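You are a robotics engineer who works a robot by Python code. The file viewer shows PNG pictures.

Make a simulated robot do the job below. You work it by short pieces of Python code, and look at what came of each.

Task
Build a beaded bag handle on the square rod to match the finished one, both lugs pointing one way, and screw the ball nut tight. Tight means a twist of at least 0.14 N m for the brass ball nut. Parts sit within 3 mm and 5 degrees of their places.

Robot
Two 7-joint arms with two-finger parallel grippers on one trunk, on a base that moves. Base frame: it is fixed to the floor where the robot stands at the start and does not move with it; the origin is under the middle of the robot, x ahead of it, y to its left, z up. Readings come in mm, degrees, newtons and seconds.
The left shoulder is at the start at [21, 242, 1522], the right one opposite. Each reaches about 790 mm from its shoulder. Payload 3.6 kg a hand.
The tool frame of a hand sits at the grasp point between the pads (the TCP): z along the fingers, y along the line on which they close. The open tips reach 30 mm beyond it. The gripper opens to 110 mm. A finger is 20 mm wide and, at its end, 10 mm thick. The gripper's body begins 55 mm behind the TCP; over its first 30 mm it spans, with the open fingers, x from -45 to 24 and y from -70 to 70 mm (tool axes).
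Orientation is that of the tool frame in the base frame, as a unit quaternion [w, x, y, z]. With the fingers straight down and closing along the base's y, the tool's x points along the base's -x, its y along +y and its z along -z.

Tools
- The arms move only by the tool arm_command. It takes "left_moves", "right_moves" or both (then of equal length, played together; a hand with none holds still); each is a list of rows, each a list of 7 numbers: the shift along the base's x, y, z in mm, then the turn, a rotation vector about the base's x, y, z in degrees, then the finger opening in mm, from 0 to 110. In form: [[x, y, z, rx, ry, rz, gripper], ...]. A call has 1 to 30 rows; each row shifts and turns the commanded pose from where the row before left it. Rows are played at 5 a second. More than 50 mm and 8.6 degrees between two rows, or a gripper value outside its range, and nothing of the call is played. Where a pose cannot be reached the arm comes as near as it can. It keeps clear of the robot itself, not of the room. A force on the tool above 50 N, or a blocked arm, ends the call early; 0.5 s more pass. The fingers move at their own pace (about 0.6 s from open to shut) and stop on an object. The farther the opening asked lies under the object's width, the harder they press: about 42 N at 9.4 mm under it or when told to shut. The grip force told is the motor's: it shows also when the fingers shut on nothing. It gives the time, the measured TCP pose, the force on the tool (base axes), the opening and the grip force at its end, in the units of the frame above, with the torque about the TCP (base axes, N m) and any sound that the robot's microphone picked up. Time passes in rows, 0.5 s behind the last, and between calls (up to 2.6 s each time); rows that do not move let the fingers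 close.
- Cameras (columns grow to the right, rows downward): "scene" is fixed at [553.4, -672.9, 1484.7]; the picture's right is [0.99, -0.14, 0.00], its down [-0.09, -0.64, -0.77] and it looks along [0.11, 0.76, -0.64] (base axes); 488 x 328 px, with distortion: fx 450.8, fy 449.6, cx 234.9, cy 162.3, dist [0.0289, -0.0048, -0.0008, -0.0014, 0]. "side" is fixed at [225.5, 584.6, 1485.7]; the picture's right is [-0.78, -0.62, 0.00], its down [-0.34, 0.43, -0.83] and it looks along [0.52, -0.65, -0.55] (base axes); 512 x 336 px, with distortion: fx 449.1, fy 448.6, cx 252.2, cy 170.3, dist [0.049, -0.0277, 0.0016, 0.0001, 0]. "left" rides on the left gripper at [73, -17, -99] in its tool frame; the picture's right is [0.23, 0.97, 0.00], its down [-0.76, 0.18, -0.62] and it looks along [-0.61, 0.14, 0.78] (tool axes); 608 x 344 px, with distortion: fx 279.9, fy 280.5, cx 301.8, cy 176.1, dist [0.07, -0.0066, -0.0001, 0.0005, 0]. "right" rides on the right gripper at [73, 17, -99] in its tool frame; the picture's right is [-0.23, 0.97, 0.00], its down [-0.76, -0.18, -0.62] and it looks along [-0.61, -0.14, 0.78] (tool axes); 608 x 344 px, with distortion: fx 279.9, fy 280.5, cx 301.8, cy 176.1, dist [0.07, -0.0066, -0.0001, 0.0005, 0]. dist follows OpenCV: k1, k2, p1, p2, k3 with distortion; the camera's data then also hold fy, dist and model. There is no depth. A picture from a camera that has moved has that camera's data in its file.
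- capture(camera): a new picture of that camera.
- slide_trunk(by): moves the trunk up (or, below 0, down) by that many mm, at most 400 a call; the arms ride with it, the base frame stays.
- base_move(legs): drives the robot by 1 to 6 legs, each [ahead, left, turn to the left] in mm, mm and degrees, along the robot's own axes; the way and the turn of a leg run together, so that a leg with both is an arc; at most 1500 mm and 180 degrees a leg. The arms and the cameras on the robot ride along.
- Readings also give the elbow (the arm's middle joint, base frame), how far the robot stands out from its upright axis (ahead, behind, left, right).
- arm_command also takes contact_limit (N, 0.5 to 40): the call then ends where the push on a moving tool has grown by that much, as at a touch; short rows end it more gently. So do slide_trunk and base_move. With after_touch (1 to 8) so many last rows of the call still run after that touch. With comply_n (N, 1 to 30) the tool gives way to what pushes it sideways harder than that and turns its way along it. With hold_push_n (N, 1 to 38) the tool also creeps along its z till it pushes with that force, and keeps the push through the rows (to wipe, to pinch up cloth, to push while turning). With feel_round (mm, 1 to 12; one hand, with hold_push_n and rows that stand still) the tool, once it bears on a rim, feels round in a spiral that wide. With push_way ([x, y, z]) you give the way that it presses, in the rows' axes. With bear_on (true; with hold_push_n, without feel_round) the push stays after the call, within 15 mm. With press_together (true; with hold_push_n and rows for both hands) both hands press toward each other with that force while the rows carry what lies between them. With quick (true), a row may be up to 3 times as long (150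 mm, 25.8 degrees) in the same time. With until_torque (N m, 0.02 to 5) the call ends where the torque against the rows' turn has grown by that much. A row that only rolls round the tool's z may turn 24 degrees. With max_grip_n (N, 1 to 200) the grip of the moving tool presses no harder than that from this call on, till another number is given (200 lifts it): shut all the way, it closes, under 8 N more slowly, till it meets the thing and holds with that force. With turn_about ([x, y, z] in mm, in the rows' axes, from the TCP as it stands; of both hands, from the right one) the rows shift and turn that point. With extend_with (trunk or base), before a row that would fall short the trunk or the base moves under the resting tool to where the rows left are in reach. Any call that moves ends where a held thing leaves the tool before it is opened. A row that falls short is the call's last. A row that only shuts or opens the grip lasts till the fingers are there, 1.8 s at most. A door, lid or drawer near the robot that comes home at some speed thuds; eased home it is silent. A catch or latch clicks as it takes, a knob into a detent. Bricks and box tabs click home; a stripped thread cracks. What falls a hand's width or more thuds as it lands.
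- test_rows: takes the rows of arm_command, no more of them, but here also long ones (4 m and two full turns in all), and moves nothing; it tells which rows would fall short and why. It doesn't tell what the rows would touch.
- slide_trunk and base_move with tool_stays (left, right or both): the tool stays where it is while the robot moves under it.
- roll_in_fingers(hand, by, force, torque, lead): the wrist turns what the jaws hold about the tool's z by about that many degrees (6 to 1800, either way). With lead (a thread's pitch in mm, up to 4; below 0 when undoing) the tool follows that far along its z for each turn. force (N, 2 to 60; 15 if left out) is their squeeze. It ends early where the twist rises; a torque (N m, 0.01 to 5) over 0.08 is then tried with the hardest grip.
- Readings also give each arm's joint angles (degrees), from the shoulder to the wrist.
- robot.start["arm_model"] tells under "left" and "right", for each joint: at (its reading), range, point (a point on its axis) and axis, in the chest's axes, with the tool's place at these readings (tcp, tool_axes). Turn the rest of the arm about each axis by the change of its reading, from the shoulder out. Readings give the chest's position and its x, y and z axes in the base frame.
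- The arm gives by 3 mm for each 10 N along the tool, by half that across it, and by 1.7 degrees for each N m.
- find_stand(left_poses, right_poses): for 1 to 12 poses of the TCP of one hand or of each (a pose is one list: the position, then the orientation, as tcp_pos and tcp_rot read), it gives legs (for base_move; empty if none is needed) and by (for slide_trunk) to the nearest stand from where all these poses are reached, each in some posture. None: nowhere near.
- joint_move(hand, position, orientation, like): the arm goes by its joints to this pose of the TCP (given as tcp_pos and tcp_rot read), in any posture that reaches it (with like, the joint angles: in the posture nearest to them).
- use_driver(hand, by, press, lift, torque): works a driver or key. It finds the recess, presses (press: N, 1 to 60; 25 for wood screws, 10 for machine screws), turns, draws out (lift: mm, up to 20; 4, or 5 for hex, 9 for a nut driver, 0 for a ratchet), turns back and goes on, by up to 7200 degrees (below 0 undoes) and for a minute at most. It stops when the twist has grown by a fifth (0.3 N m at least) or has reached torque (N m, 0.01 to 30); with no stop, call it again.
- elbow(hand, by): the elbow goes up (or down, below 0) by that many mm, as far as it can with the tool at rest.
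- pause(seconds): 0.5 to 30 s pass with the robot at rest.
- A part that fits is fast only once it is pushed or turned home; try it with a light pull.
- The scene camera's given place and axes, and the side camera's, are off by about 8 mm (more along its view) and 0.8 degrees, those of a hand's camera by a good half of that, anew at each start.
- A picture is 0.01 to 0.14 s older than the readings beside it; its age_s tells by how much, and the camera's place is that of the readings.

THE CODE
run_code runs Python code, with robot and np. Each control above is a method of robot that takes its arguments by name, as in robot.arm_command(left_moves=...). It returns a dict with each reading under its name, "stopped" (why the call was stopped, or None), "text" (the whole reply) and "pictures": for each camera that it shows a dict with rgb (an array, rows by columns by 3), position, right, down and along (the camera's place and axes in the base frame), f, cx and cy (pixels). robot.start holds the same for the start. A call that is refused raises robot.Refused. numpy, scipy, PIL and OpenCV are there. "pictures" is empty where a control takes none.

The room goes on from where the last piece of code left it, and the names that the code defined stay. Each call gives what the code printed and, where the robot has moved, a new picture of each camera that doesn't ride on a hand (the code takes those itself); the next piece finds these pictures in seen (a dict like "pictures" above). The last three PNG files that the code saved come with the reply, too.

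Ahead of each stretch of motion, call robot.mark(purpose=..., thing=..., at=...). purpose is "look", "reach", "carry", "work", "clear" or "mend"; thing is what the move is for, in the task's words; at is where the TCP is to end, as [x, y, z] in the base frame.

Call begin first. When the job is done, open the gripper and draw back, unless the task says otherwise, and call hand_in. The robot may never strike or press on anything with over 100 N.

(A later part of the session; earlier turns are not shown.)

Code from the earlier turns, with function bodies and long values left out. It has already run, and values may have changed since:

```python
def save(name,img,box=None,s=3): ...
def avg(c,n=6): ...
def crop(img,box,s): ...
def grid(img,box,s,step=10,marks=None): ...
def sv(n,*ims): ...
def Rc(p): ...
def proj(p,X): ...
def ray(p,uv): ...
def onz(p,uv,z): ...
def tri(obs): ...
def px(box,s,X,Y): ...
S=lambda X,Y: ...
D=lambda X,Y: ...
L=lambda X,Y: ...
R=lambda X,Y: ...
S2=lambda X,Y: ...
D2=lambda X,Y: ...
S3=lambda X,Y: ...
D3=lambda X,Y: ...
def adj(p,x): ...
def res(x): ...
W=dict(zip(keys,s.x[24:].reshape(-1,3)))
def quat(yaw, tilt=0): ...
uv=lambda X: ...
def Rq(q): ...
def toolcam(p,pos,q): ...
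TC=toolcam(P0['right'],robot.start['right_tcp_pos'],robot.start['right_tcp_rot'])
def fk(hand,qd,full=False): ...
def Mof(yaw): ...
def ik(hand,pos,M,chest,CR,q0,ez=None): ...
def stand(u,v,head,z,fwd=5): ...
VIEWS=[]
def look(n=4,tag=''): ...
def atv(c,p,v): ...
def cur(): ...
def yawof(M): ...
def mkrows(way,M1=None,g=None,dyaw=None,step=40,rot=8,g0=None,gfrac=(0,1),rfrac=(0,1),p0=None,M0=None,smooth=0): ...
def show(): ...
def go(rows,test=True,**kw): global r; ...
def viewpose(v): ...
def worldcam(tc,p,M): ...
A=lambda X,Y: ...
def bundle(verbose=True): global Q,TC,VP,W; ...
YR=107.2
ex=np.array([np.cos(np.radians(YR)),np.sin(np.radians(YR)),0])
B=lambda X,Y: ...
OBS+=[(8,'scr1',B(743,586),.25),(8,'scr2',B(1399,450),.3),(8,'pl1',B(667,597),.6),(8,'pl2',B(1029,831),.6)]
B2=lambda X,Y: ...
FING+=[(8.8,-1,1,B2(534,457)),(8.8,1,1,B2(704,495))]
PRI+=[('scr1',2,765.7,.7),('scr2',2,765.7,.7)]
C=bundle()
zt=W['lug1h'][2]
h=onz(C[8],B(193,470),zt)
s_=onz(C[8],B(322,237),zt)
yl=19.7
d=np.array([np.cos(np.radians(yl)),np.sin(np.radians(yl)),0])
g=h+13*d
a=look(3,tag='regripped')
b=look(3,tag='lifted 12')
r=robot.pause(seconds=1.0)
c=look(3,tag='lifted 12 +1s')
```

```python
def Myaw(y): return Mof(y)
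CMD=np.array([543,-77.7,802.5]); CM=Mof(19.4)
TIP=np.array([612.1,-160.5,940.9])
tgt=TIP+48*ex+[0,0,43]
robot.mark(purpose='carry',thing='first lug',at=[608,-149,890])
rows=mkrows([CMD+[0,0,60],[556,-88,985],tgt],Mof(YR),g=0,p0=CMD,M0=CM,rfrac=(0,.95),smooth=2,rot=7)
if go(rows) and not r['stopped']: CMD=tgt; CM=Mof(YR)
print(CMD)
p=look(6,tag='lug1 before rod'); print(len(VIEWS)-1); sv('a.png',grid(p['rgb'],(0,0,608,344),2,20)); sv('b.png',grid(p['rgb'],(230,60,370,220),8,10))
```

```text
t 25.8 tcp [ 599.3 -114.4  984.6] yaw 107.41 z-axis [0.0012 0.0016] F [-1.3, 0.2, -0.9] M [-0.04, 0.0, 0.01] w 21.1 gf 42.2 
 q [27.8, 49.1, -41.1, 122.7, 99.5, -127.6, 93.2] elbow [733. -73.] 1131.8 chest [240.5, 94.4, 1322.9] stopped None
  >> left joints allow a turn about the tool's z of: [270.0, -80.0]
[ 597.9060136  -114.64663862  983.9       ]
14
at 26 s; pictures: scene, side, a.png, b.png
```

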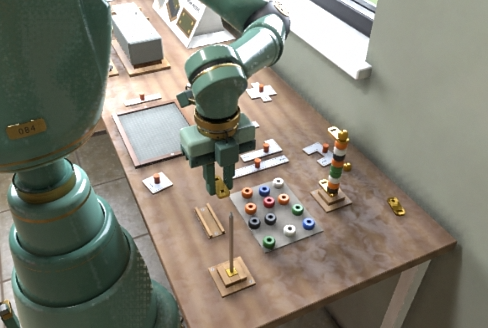

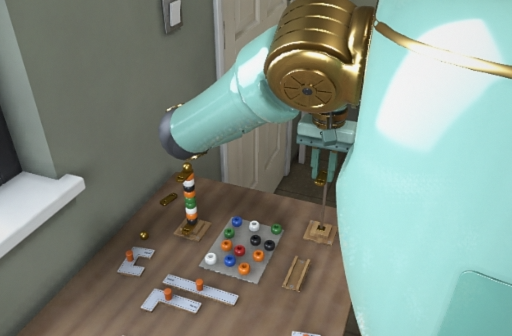

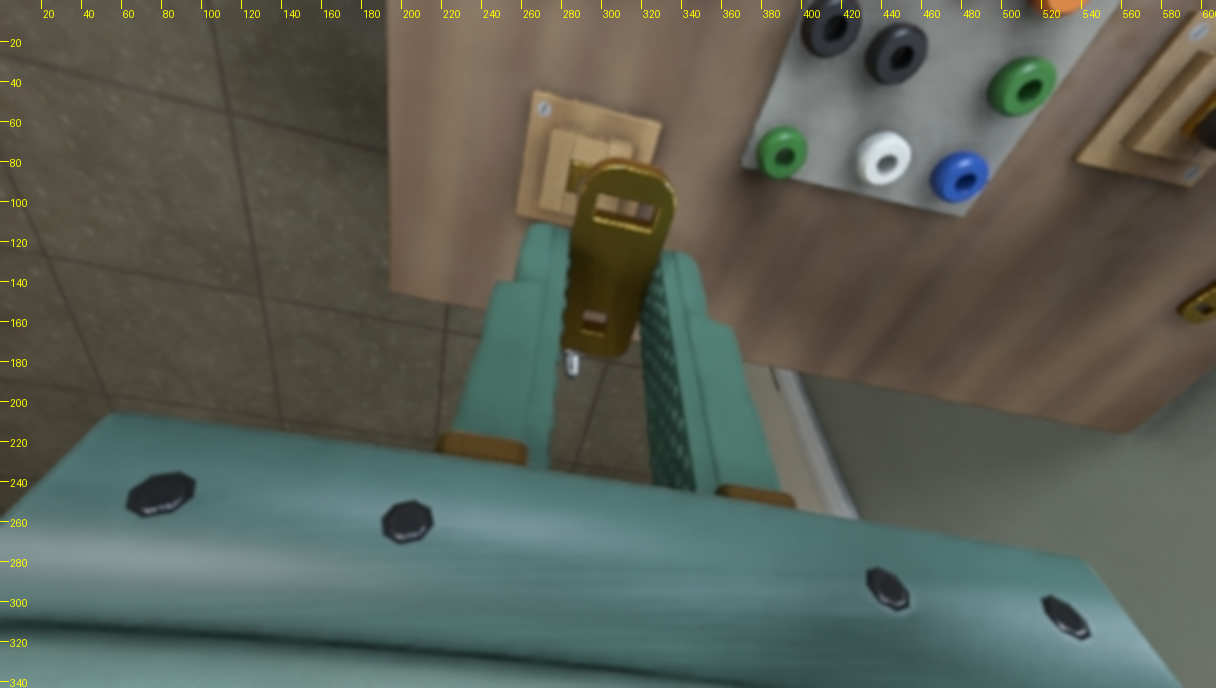

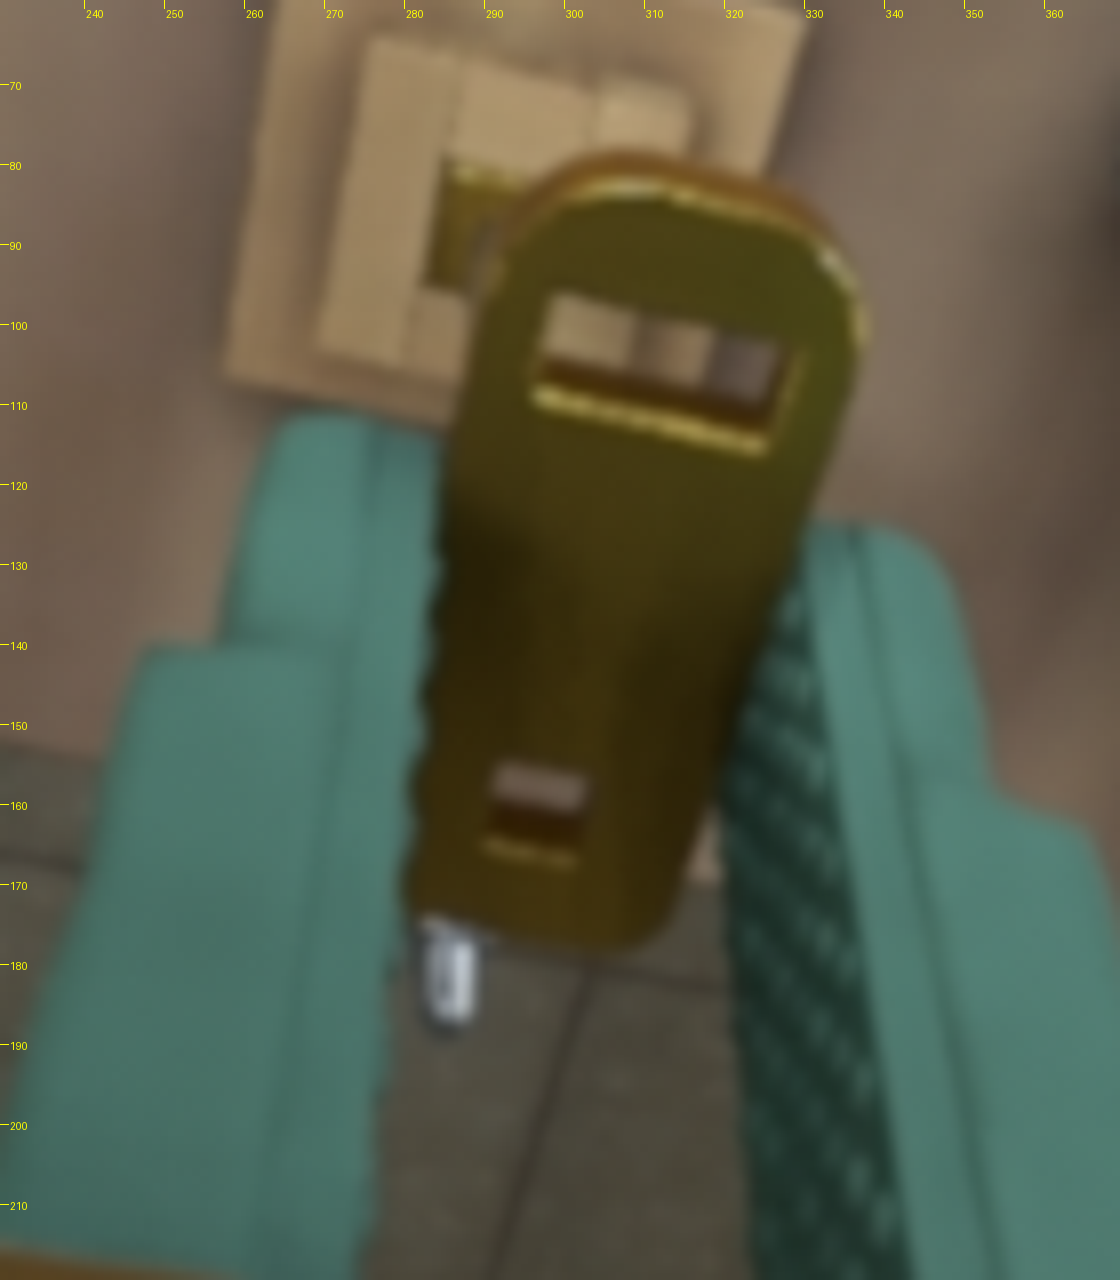

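```python
def gam(img,g=.6): return (255*(img/255.)**g).astype(np.uint8)
p=VIEWS[14]
sv('a.png',grid(gam(p['rgb']),(272,148,312,196),20,5),grid(gam(VIEWS[1]['rgb']),(422,88,452,118),20,5))
sv('b.png',grid(p['rgb'],(250,35,340,115),10,5))
sv('c.png',grid(p['rgb'],(360,0,608,120),6,10))
```

```text
at 26 s; pictures: a.png, b.png, c.png
```

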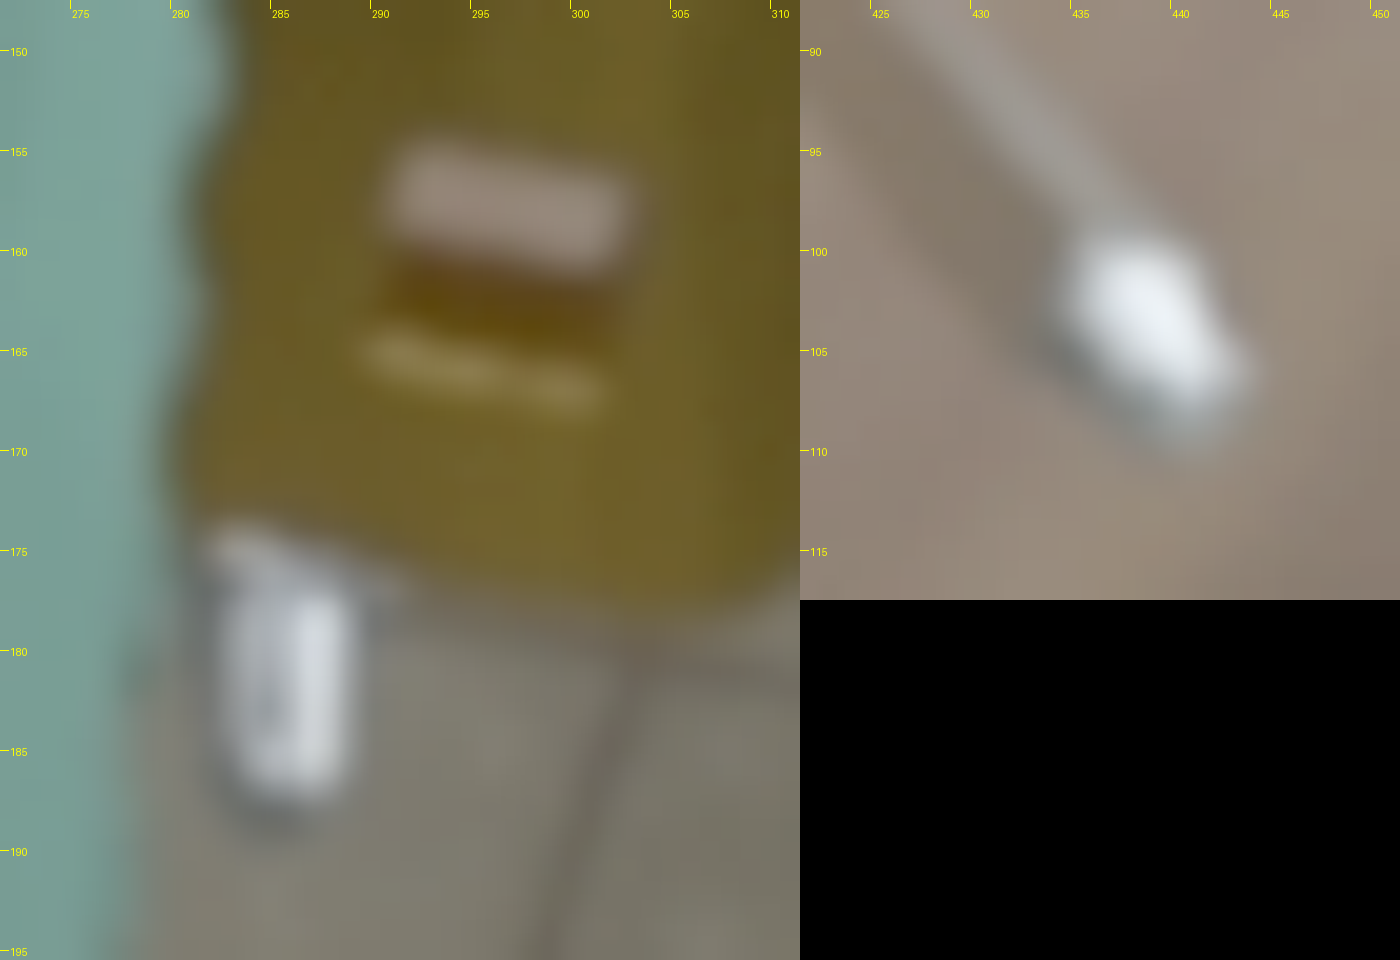

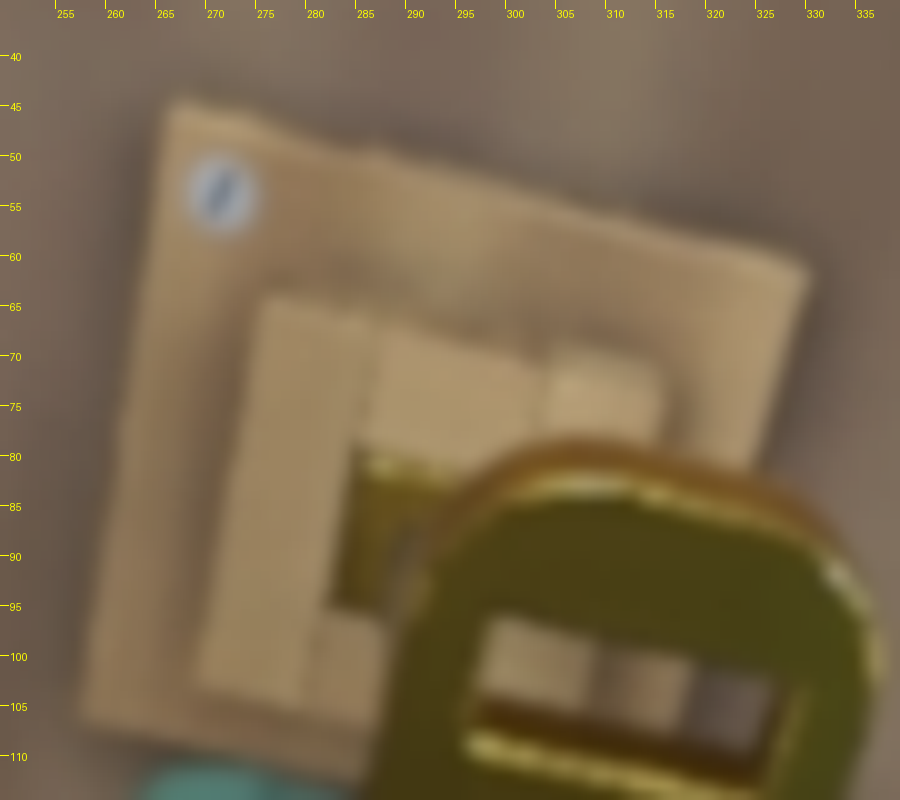

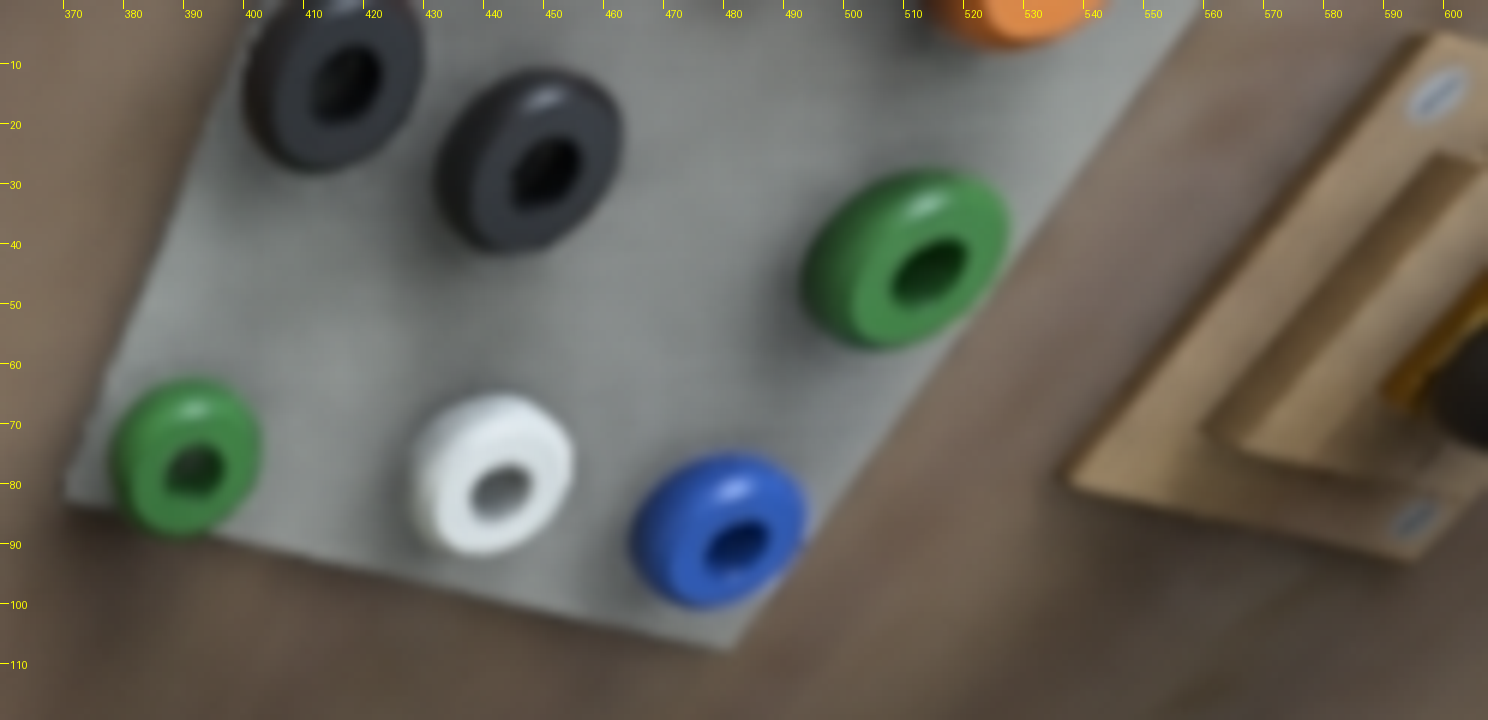

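```python
E=lambda X,Y:px((360,0),6,X,Y)
OBS=[o for o in OBS if not (o[0]==1 and o[1]=='tip')]
OBS+=[(1,'tip',(440.8,107.2),.7),(14,'tip',(285.2,187.8),.4),(14,'scr1',(271.7,53.9),.25),(14,'pl1',(266,44.3),.6),(14,'pl2',(257.3,106.7),.6),
(14,'k1',E(347,85),.4),(14,'k2',E(547,173),.4),(14,'g1',E(930,272),.4),(14,'g2',E(195,470),.4),(14,'w2',E(501,492),.4),(14,'b2',E(737,547),.4),(14,'matB',E(62,500),.6),(14,'matC',E(730,652),.6),(14,'mscr',E(1437,95),.5)]
PRI+=[('mscr',2,765.7,.7)]
C=bundle()
for k in ['scr1','scr2','pl1','pl2','tip','matA','matB','matC','k1','k2','g1','g2','w2','mscr','mnut','mslotT','mslotB','nut']: print(k,W[k].round(1))
print('mid',(W['scr1']+W['scr2'])/2,'base yaw',np.degrees(np.arctan2(*(W['scr2']-W['scr1'])[1::-1]))+135,np.degrees(np.arctan2(*(W['pl1']-W['pl2'])[1::-1])))
p_,M_=VP[14]; print('tcp',p_,yawof(M_),'tip in tool',(W['tip']-p_)@M_,'mid in tool',((W['scr1']+W['scr2'])/2-p_)@M_)
for z in (41,42,43,44,45): print(z,onz(TC,(285.2,187.8),z).round(2))
hz=24.3
hc=onz(TC,[(291.2,154.3),(303.3,156.5),(301.3,166.4),(289.3,164.2)],hz); print(hc.round(2),hc.mean(0))
sl=onz(TC,[(298.3,95.6),(329.3,102.3),(325.7,114.8),(296.2,108)],hz); print(sl.round(2),sl.mean(0))
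print('bottom far edge',[onz(TC,(296,160.2),z).round(2) for z in (28,29,30)])
```

```text
mount [ 0.24 -0.37  2.5  -0.01 -0.4  -0.11] fing [-0.31  0.92  0.08] rms 0.54
[[ 0.2  -0.08 -0.02 -0.01  0.02  0.01]
 [ 0.12 -0.33  0.05 -0.04 -0.02  0.01]
 [ 0.72  0.56  0.24  0.   -0.03  0.02]
 [ 0.31  0.06  0.13  0.01 -0.08 -0.  ]
 [-1.65  0.09 -1.06  0.02  0.02 -0.02]
 [-0.29 -0.21  0.33 -0.    0.   -0.01]
 [ 0.39 -0.03  0.09 -0.   -0.02  0.02]
 [-0.63  0.02 -0.41 -0.01  0.04  0.02]]
  big 4 scr2 [-0.2 -1.3]
scr1 [ 577.4 -142.3  765.7]
scr2 [ 647.5 -179.4  766. ]
pl1 [ 568.8 -137.7  764.6]
pl2 [ 589.4 -204.   765.6]
tip [ 612.8 -160.6  941.5]
matA [633.5  62.4 762.4]
matB [ 687.4 -113.6  763.4]
matC [821.2 -72.5 763.3]
k1 [677.4 -39.7 779.6]
k2 [713.3 -33.  779.6]
g1 [777.4 -13.7 779.9]
g2 [698.2 -95.  779.3]
w2 [746.9 -71.1 780.1]
mscr [830.4  39.8 765.7]
mnut [865.4  20.7 943.9]
mslotT [855.4  52.  934.6]
mslotB [855.3  51.1 785.6]
nut [934.6 114.7 769.5]
mid [ 612.4679316  -160.85851432  765.82710481] base yaw 107.07767183563581 107.25040623765256
tcp [ 598.49016881 -114.49590175  983.96177419] 107.42164937765637 tip in tool [-48.30357517  -0.2226145   42.46150421] mid in tool [-48.56581766  -0.72307699 218.10190782]
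41 [-47.13  -0.33  41.  ]
42 [-48.01  -0.21  42.  ]
43 [-48.89  -0.08  43.  ]
44 [-4.976e+01  4.000e-02  4.400e+01]
45 [-50.64   0.17  45.  ]
[[ -8.98  -3.84  24.3 ]
 [ -8.88   2.63  24.3 ]
 [-15.44   3.09  24.3 ]
 [-15.49  -3.51  24.3 ]] [-12.1957035   -0.40627633  24.3       ]
[[22.81 -7.27 24.3 ]
 [22.97  7.18 24.3 ]
 [16.67  7.34 24.3 ]
 [16.82 -6.9  24.3 ]] [19.8177377   0.08527201 24.3       ]
bottom far edge [array([-14.7 ,  -0.07,  28.  ]), array([-15.41,   0.07,  29.  ]), array([-16.11,   0.21,  30.  ])]
at 26 s; pictures: none, as the robot has not moved
```

```python
d=M_@np.array([-36.15,0.1,11.3])
rows=[list(d*[.5,.5,.25])+[0,0,.2,0],list(d*[.4,.4,.4])+[0,0,.2,0],list(d*[.1,.1,.35])+[0,0,0,0]]
go(rows); CMD=CMD+d; CM=Mof(YR+.4); print(CMD)
p=look(6,tag='lug1 over tip'); print(len(VIEWS)-1)
sv('a.png',grid(gam(p['rgb']),(272,140,322,190),18,5,marks=[proj(TC,[-12.2,-.35,31.1])]),grid(p['rgb'],(250,15,340,115),9,5))
```

```text
t 26.7 tcp [ 609.4 -149.2  971.1] yaw 107.98 z-axis [0.0012 0.0016] F [0.0, 0.5, -1.3] M [0.01, -0.01, 0.02] w 21.1 gf 41.8 
 q [30.0, 43.7, -40.3, 113.7, 97.1, -128.1, 88.4] elbow [713. -94.] 1120.5 chest [241.6, 94.1, 1322.8] stopped None
  >> left joints allow a turn about the tool's z of: [270.0, -80.0]
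[ 608.83136222 -149.09845238  972.57605255]
15
at 27 s; pictures: scene, side, a.png
```

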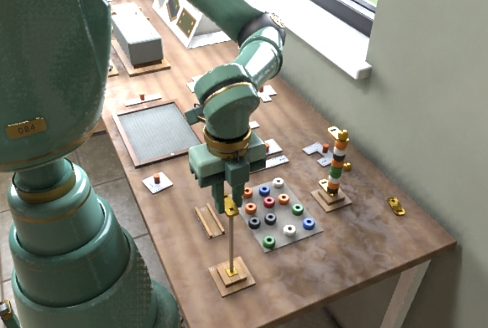

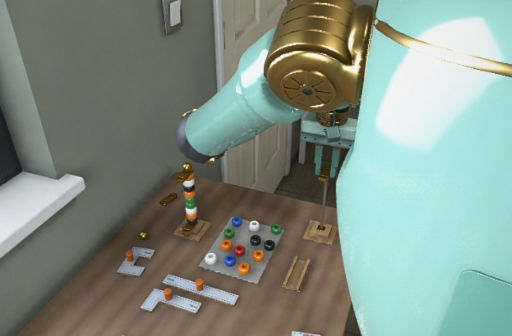

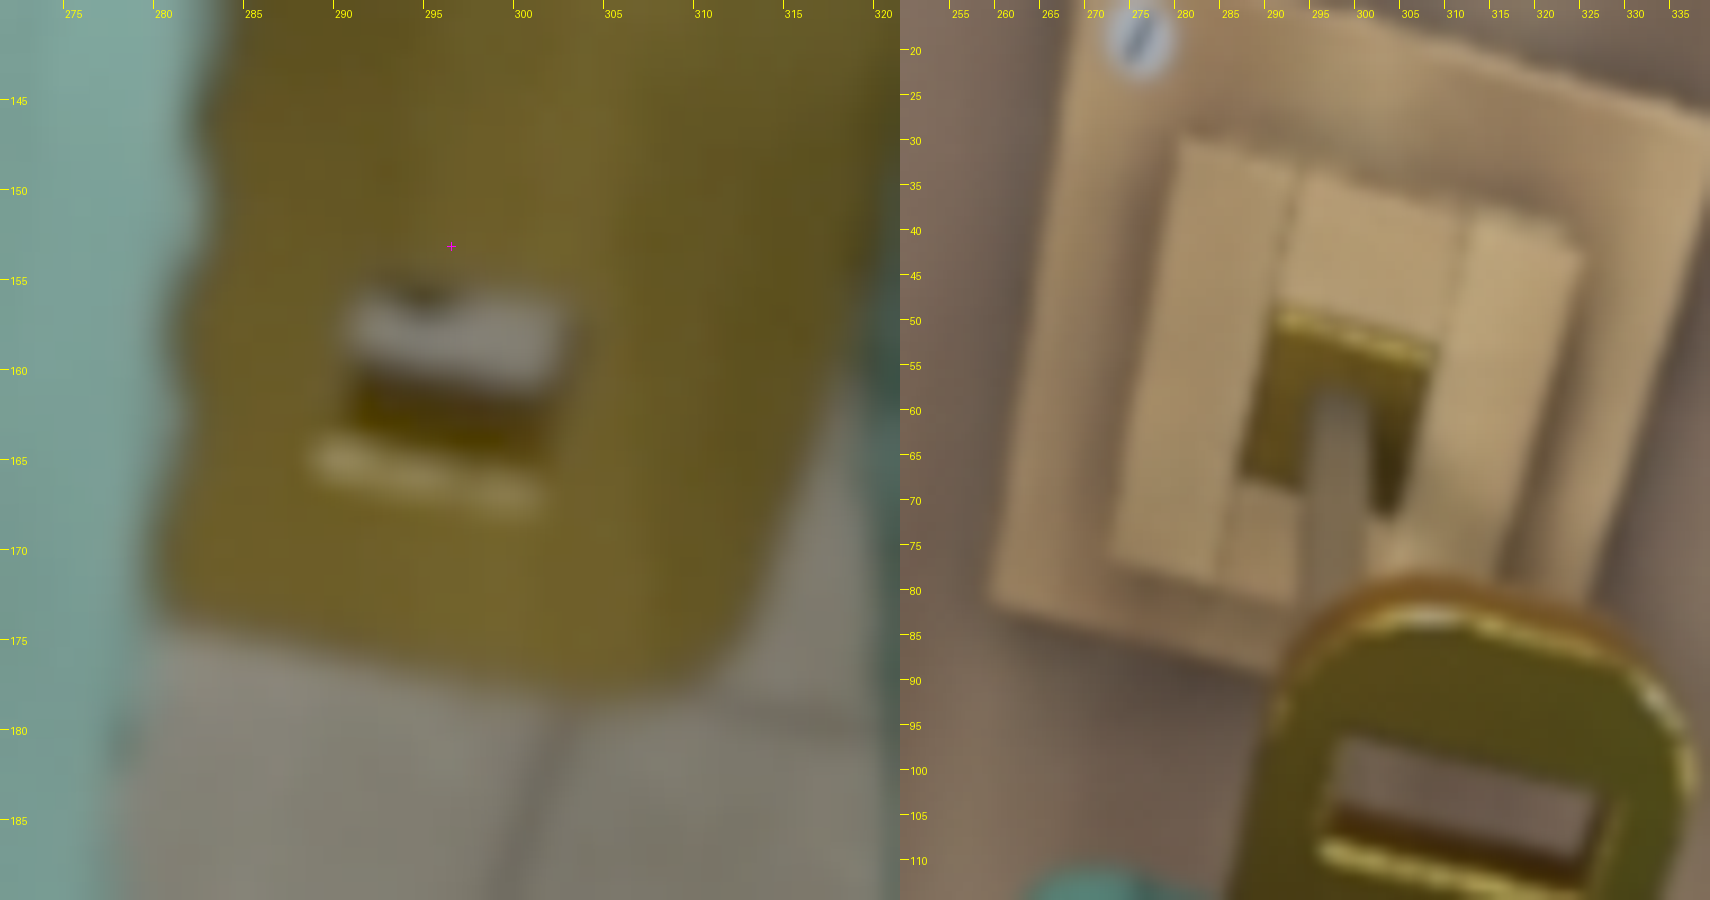

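```python
OBS+=[(15,'tip',(294.9,155.0),.45),(15,'scr1',px((250,15),9,1141-900,39),.25),(15,'pl2',px((250,15),9,988-900,602),.6)]
C=bundle(False)
p_,M_=VP[15]; print('tcp',p_,yawof(M_),'tip in tool',(W['tip']-p_)@M_,'mid in tool',((W['scr1']+W['scr2'])/2-p_)@M_,W['tip'],proj(C[15],W['tip']))
col=[px((250,15),9,X-900,Y) for X,Y in [(1277,303),(1442,348),(1398,522),(1238,475)]]
for z in (778,780): 
    cc=onz(C[15],col,z); print(z,((cc.mean(0))-p_)@M_,np.linalg.norm(np.diff(cc,axis=0),axis=1))
for z in (29,30,31): print(z,onz(TC,(294.9,155),z).round(2))
```

```text
tcp [ 609.48372296 -148.34248067  971.26568014] 107.91975686386817 tip in tool [-12.72378804  -1.00216229  29.695069  ] mid in tool [-13.52929587  -1.23105802 205.44462114] [ 612.44317708 -160.67595977  941.5365167 ] [295.16285544 155.16424693]
778 [-12.79994809  -1.12913735 193.23190054] [18.29753997 18.84008346 18.62730124]
780 [-12.20659884  -1.24079411 191.23336428] [18.17137282 18.7101753  18.49886028]
29 [-12.18  -1.25  29.  ]
30 [-12.86  -1.13  30.  ]
31 [-13.54  -1.    31.  ]
at 27 s; pictures: none, as the robot has not moved
```

```python
d=M_@np.array([-0.35,-0.7,0]); d[2]=0
rows=[list(d)+[0,0,0,0]]+[[0,0,-1.5,0,0,0,0]]*12
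go(rows,contact_limit=3); CMD=CMD+d+[0,0,-18]
p=look(6,tag='lug1 on tip'); print(len(VIEWS)-1)
sv('a.png',grid(gam(p['rgb']),(265,135,330,205),14,5),grid(p['rgb'],(250,0,350,115),8,5))
```

```text
t 29.6 tcp [ 610.1 -150.1  954.9] yaw 107.98 z-axis [-0.0016  0.0012] F [0.4, -0.6, -0.4] M [-0.04, -0.03, 0.04] w 21.1 gf 41.8 
 q [28.0, 42.4, -39.9, 111.6, 92.8, -125.3, 84.8] elbow [705. -86.] 1110.4 chest [241.6, 93.9, 1322.8] stopped None
  >> left joints allow a turn about the tool's z of: [250.0, -80.0]
16
at 30 s; pictures: scene, side, a.png
```

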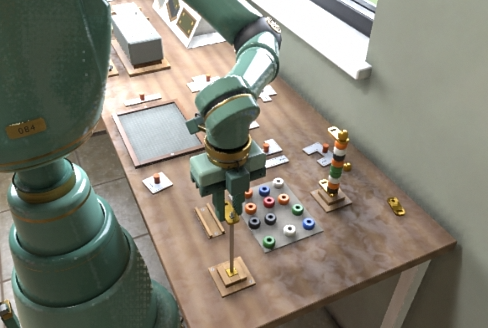

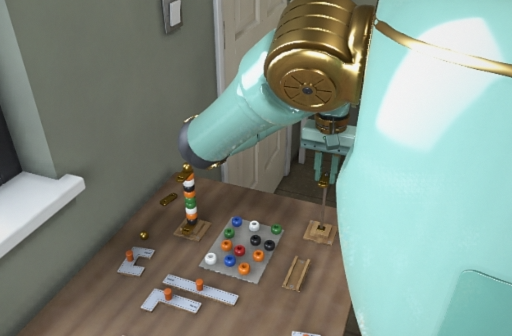

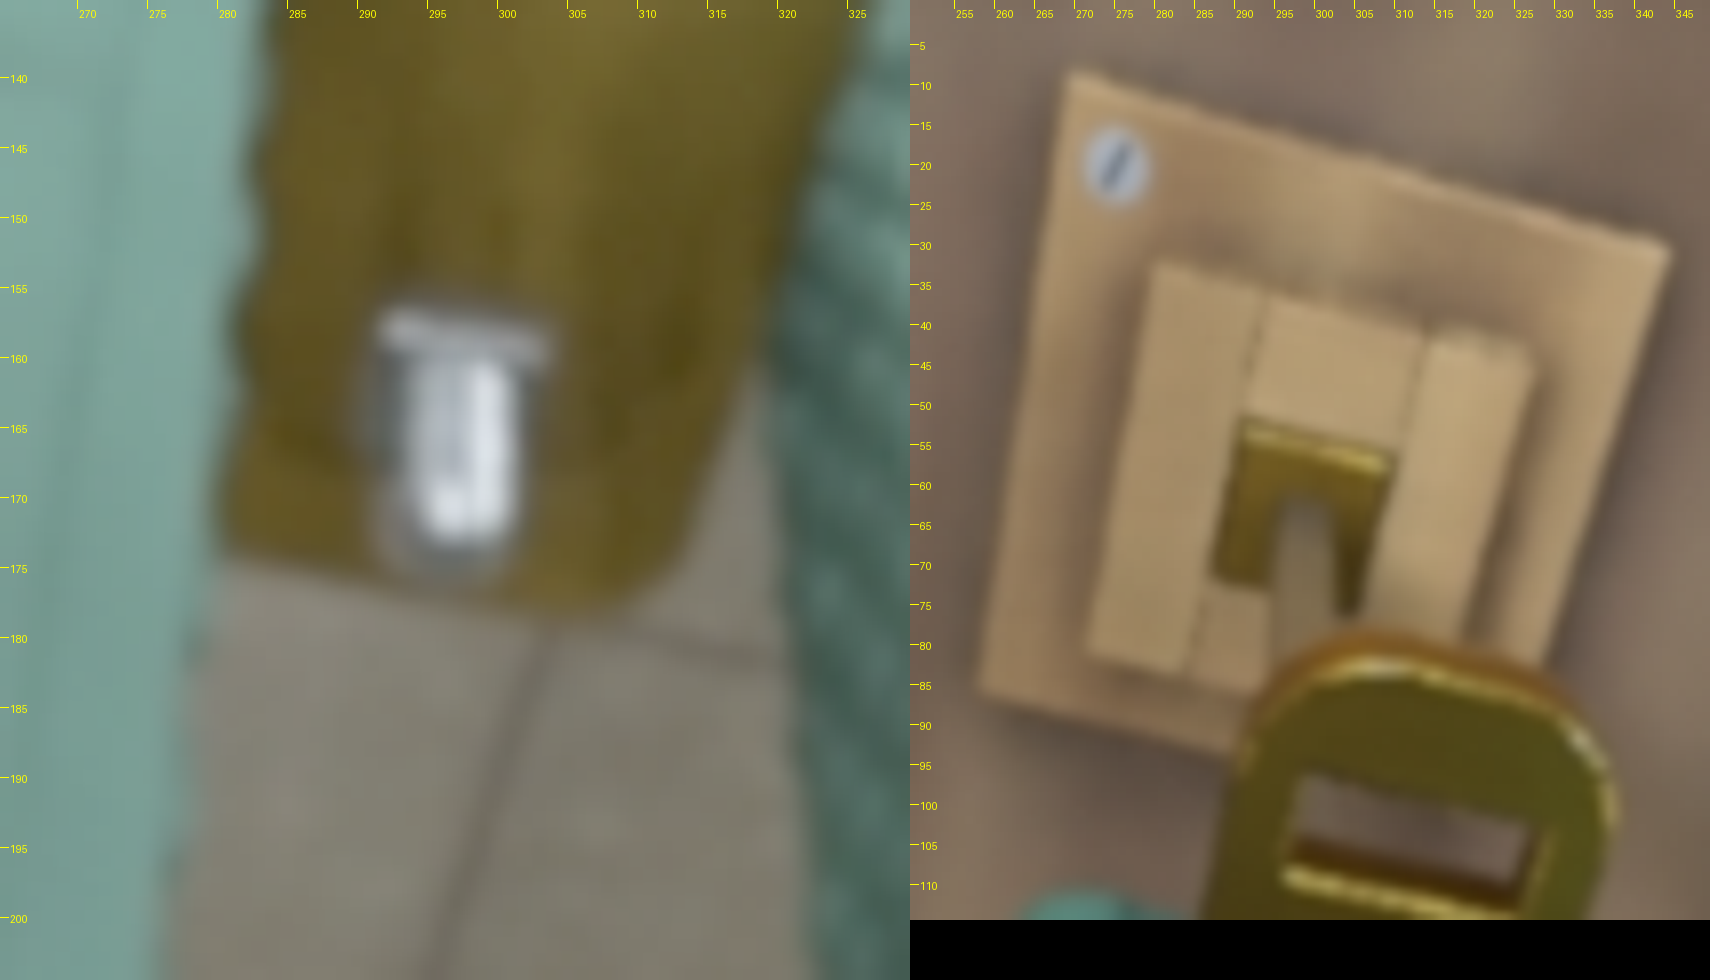

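```python
go([[0,0,-5.1,0,0,0,0]]*12,contact_limit=6)
if not r['stopped']:
    CMD=CMD+[0,0,-61.2]
    p=look(3,tag='lug1 low')
    robot.mark(purpose='clear',thing='first lug',at=list(CMD))
    go([[0,0,0,0,0,0,33]],test=False)
    q=look(4,tag='lug1 released')
    sv('a.png',grid(p['rgb'],(230,0,380,260),4,10),grid(q['rgb'],(230,0,380,260),4,10))
print(CMD)
```

```text
t 32.4 tcp [ 610.3 -149.6  892.5] yaw 107.82 z-axis [0.0028 0.0004] F [0.6, -0.6, -0.8] M [0.01, 0.01, 0.04] w 21.1 gf 41.8 
 q [22.0, 37.8, -38.7, 103.5, 79.3, -115.3, 73.3] elbow [687. -72.] 1084.0 chest [240.5, 94.4, 1321.9] stopped None
  >> left joints allow a turn about the tool's z of: [240.0, -100.0]
t 33.0 tcp [ 609.1 -148.1  892.8] yaw 107.82 z-axis [0.0028 0.0004] F [0.2, 0.4, -0.4] M [0.05, 0.01, -0.02] w 33.0 gf 0.1 
 q [22.0, 37.9, -38.6, 103.7, 79.4, -115.4, 73.4] elbow [684. -70.] 1082.6 chest [240.6, 94.5, 1322.0] stopped None
  >> left joints allow a turn about the tool's z of: [240.0, -100.0]
[ 608.27300941 -149.64685004  893.37605255]
at 33 s; pictures: scene, side, a.png
```

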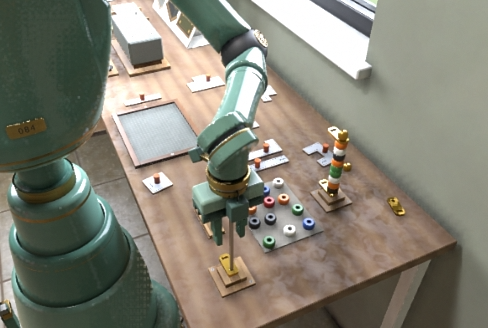

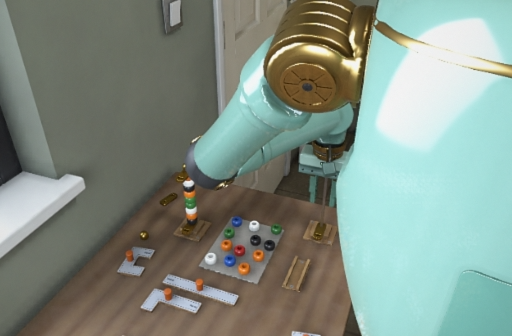

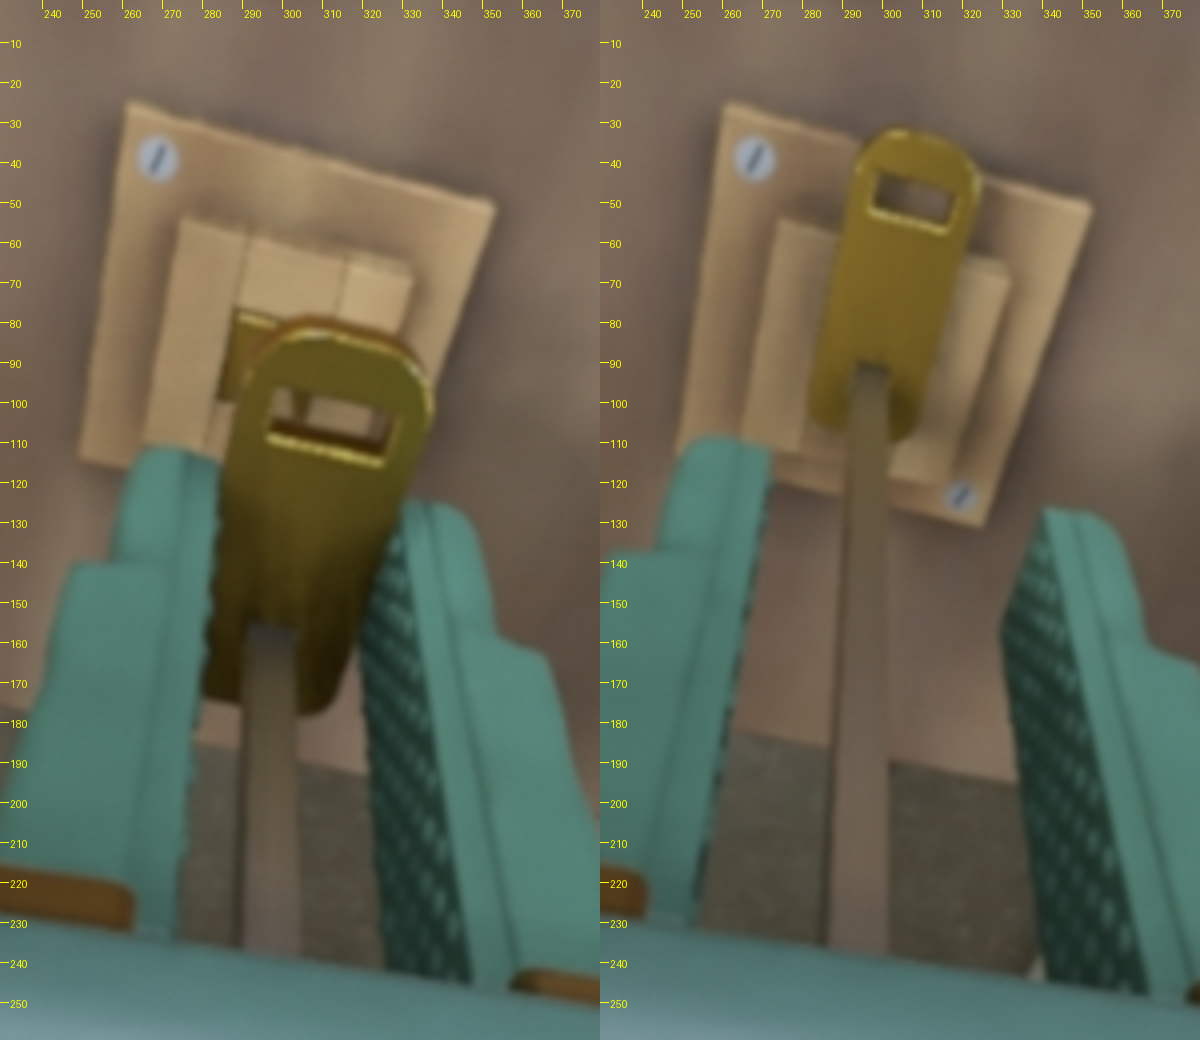

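```python
OBS+=[(18,'scr1',px((230,0),4,754-600,158),.3),(18,'scr2',px((230,0),4,960-600,497),.3)]
C=bundle(False); print(VP[18][0],yawof(VP[18][1]),W['tip'],(W['scr1']+W['scr2'])/2)
for k,pts in [('g2',[E(108,465),E(263,440),E(195,376),E(178,538)]),('w2',[E(413,490),E(575,460),E(500,393),E(478,557)])]:
    c=W[k]-[0,0,8]; o=C[14]['position']
    print(k,[np.linalg.norm(np.cross(c-o,ray(C[14],u_))).round(1) for u_ in pts])
print('hole',np.linalg.norm(onz(C[14],E(470,497),780)-onz(C[14],E(532,487),780)))
names=['o1','o2','o3','b1','b2','w1','w2','r','g1','g2','k1','k2']
for k in names: print(k,W[k].round(1),uv(W[k]))
def clear(k,yaw,left,w=31,R=11.3):
    M=Mof(yaw); best=99
    for j in left:
        if j==k: continue
        t=(W[j]-W[k])@M; dx=max(abs(t[0])-10,0); ay=abs(t[1]); dy=max(w/2-ay,ay-w/2-11,0); best=min(best,np.hypot(dx,dy)-R)
    return best
left=list(names)
for k in ['k1','o3','w2','g2','g1','o1','k2','w1','o2']:
    print(k,{y:round(clear(k,y,left)) for y in range(47,170,10)}); left.remove(k)
print('k2 first',{y:round(clear('k2',y,names)) for y in range(47,170,10)})
```

```text
[ 610.00149855 -148.61193778  892.88698995] 107.79655859731398 [ 612.33987185 -160.66189435  941.39724199] [ 612.22505046 -160.99505442  765.7664835 ]
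g2 [np.float64(13.1), np.float64(13.3), np.float64(13.0), np.float64(14.1)]
w2 [np.float64(11.3), np.float64(14.1), np.float64(13.6), np.float64(13.9)]
hole 10.256512070805258
o1 [675.8  53.7 779.8] [ 662. -146.]
o2 [753.9  22.  779.8] [ 727. -199.]
o3 [675.8   3.3 779.7] [ 647. -194.]
b1 [715.9  54.3 779.9] [ 700. -157.]
b2 [790.6 -57.8 779.8] [ 739. -286.]
w1 [753.4  76.4 779.5] [ 743. -147.]
w2 [746.6 -71.3 780. ] [ 693. -287.]
r [719.6  17.  779.9] [ 693. -194.]
g1 [777.2 -13.9 779.8] [ 739. -241.]
g2 [698.  -95.1 779.2] [ 640. -295.]
k1 [677.2 -39.9 779.6] [ 636. -236.]
k2 [713.1 -33.2 779.5] [ 672. -240.]
k1 {47: 8, 57: 4, 67: 0, 77: -3, 87: -2, 97: -1, 107: -2, 117: -3, 127: -2, 137: 1, 147: 5, 157: 4, 167: 4}
o3 {47: 14, 57: 13, 67: 10, 77: 7, 87: 6, 97: 7, 107: 8, 117: 7, 127: 6, 137: 7, 147: 10, 157: 11, 167: 11}
w2 {47: 13, 57: 11, 67: 10, 77: 7, 87: 6, 97: 7, 107: 8, 117: 7, 127: 6, 137: 7, 147: 10, 157: 14, 167: 18}
g2 {47: 35, 57: 39, 67: 42, 77: 44, 87: 41, 97: 38, 107: 34, 117: 30, 127: 27, 137: 25, 147: 24, 157: 25, 167: 26}
g1 {47: 4, 57: 3, 67: 5, 77: 9, 87: 13, 97: 17, 107: 20, 117: 23, 127: 22, 137: 18, 147: 14, 157: 10, 167: 7}
o1 {47: 7, 57: 3, 67: 1, 77: 1, 87: 2, 97: 2, 107: 1, 117: 1, 127: 4, 137: 8, 147: 12, 157: 15, 167: 18}
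k2 {47: 20, 57: 24, 67: 27, 77: 30, 87: 31, 97: 28, 107: 25, 117: 21, 127: 16, 137: 13, 147: 11, 157: 11, 167: 13}
w1 {47: 20, 57: 18, 67: 14, 77: 9, 87: 6, 97: 4, 107: 5, 117: 6, 127: 5, 137: 4, 147: 4, 157: 7, 167: 11}
o2 {47: 6, 57: 2, 67: -3, 77: -5, 87: -4, 97: -3, 107: -3, 117: -5, 127: -4, 137: 0, 147: 5, 157: 8, 167: 11}
k2 first {47: 8, 57: 4, 67: 0, 77: -3, 87: -2, 97: -1, 107: -2, 117: -3, 127: -2, 137: 1, 147: 5, 157: 9, 167: 12}
at 33 s; pictures: none, as the robot has not moved
```

```python
OFF=np.array([1.0,0.4,-0.3])   # true TCP minus my count of the commanded TCP
CMD=CMD+OFF; print(CMD)
ZB=794.5
def to_bead(k,yaw,zend=ZB,name=''):
    global CMD,CM
    tgt=np.r_[W[k][:2],zend]
    robot.mark(purpose='reach',thing=name,at=[tgt[0],tgt[1],ZB])
    z0=max(CMD[2]+9,902)
    a=np.r_[CMD[:2]+30*ex[:2],z0]
    dirn=tgt[:2]-TIP[:2]; dirn/=np.linalg.norm(dirn)
    b=np.r_[TIP[:2]+85*dirn,z0] 
    rows=mkrows([a,b,np.r_[tgt[:2],852],np.r_[tgt[:2],zend+10]],Mof(yaw),g=33,p0=CMD,M0=CM,rfrac=(.15,.8),smooth=2,step=24)
    rows+=[[0,0,-7,0,0,0,33],[0,0,-3,0,0,0,33]]
    ok=go(rows)
    if ok and not r['stopped']: CMD=tgt; CM=Mof(yaw); return True
    return False
to_bead('k1',42,zend=816,name='black bead')
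p=look(4,tag='over k1'); print(len(VIEWS)-1)
pc=worldcam(TC,CMD,CM)
sv('a.png',grid(p['rgb'],(100,0,520,240),3,20,marks=[proj(pc,W[k]) for k in names]))
sv('b.png',grid(p['rgb'],(240,90,370,190),8,10,marks=[proj(pc,W[k]) for k in names]))
```

```text
[ 609.27300941 -149.24685004  893.07605255]
t 36.7 tcp [676.4 -39.8 815.9] yaw 42.45 z-axis [-0.0037 -0.0014] F [-0.1, 0.4, 0.3] M [-0.01, -0.04, -0.03] w 33.0 gf 0.0 
 q [4.5, 52.7, -36.1, 100.8, 68.5, -84.1, -13.1] elbow [740.  10.] 1119.4 chest [240.5, 94.6, 1322.4] stopped None
  >> left joints allow a turn about the tool's z of: [160.0, -220.0]
19
at 37 s; pictures: scene, side, a.png, b.png
```

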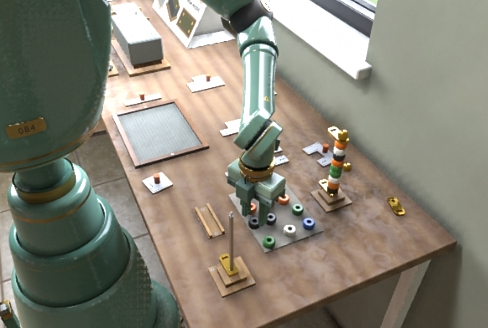

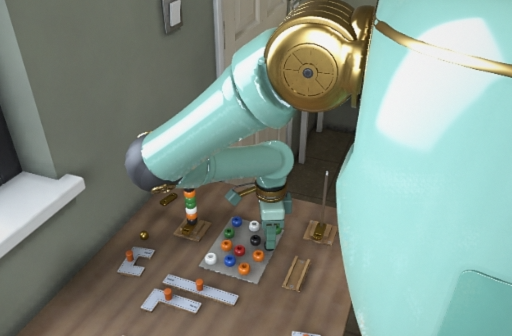

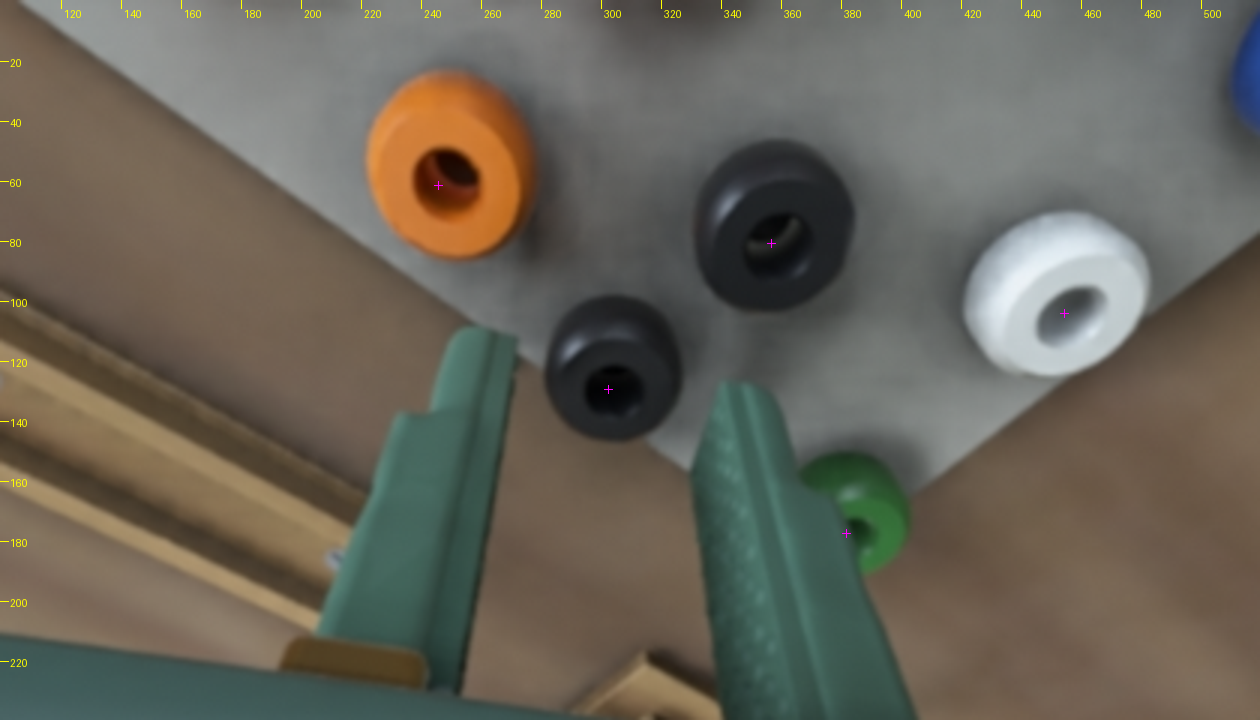

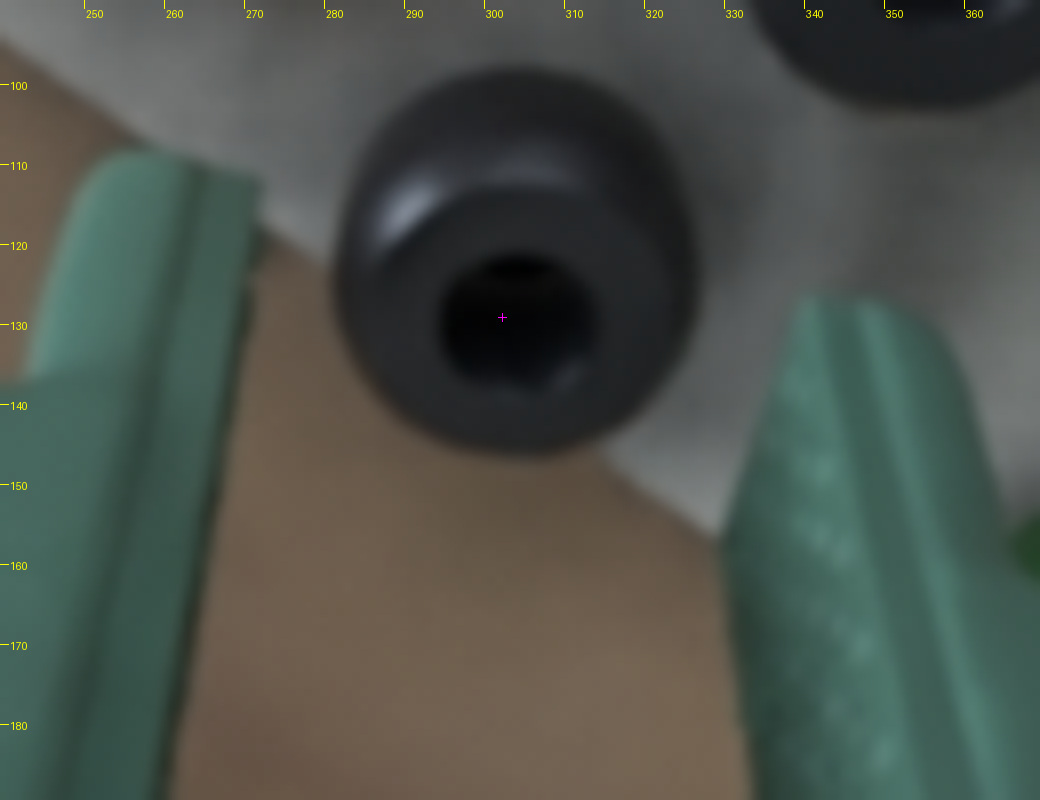

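```python
F3=lambda X,Y:px((100,0),3,X,Y)
OBS+=[(19,'k1',(304.2,129.8),.3),(19,'o3',F3(447,184),.4),(19,'k2',F3(777,245),.5),(19,'w2',F3(1071,316),.4)]
C=bundle(False); print(VP[19][0],CMD,[ (k,W[k].round(1)) for k in('k1','o3','k2','w2')])
t=onz(TC,(304.2,129.8),816-779.3); print(t)
d=CM@np.array([t[0],t[1],0]); d[2]=ZB-CMD[2]
go([list(d*[1,1,.55])+[0,0,0,33],list(d*[0,0,.45])+[0,0,0,33],[0,0,0,0,0,0,33],[0,0,0,0,0,0,0]]); CMD=CMD+d
p=look(4,tag='k1 gripped'); print(len(VIEWS)-1)
sv('b.png',grid(gam(p['rgb']),(250,100,360,200),8,10,marks=[proj(TC,[0,0,15.3])]))
```

```text
[676.5513266  -39.49736197 815.90630789] [677.22165124 -39.85199788 816.        ] [('k1', array([677.2, -40.1, 779.9])), ('o3', array([676. ,   3.1, 779.6])), ('k2', array([713. , -33.3, 779.7])), ('w2', array([746.9, -71.5, 779.8]))]
[-0.23361426  1.1000069  36.7       ]
t 38.1 tcp [678.6 -39.1 794.1] yaw 42.45 z-axis [-0.0037 -0.0014] F [0.0, 0.3, 0.5] M [0.02, 0.0, -0.01] w 23.7 gf 42.3 
 q [5.0, 50.1, -36.9, 96.0, 66.2, -81.3, -16.2] elbow [729.   9.] 1107.2 chest [240.5, 94.7, 1322.4] stopped None
  >> left joints allow a turn about the tool's z of: [160.0, -230.0]
20
at 38 s; pictures: scene, side, b.png
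```

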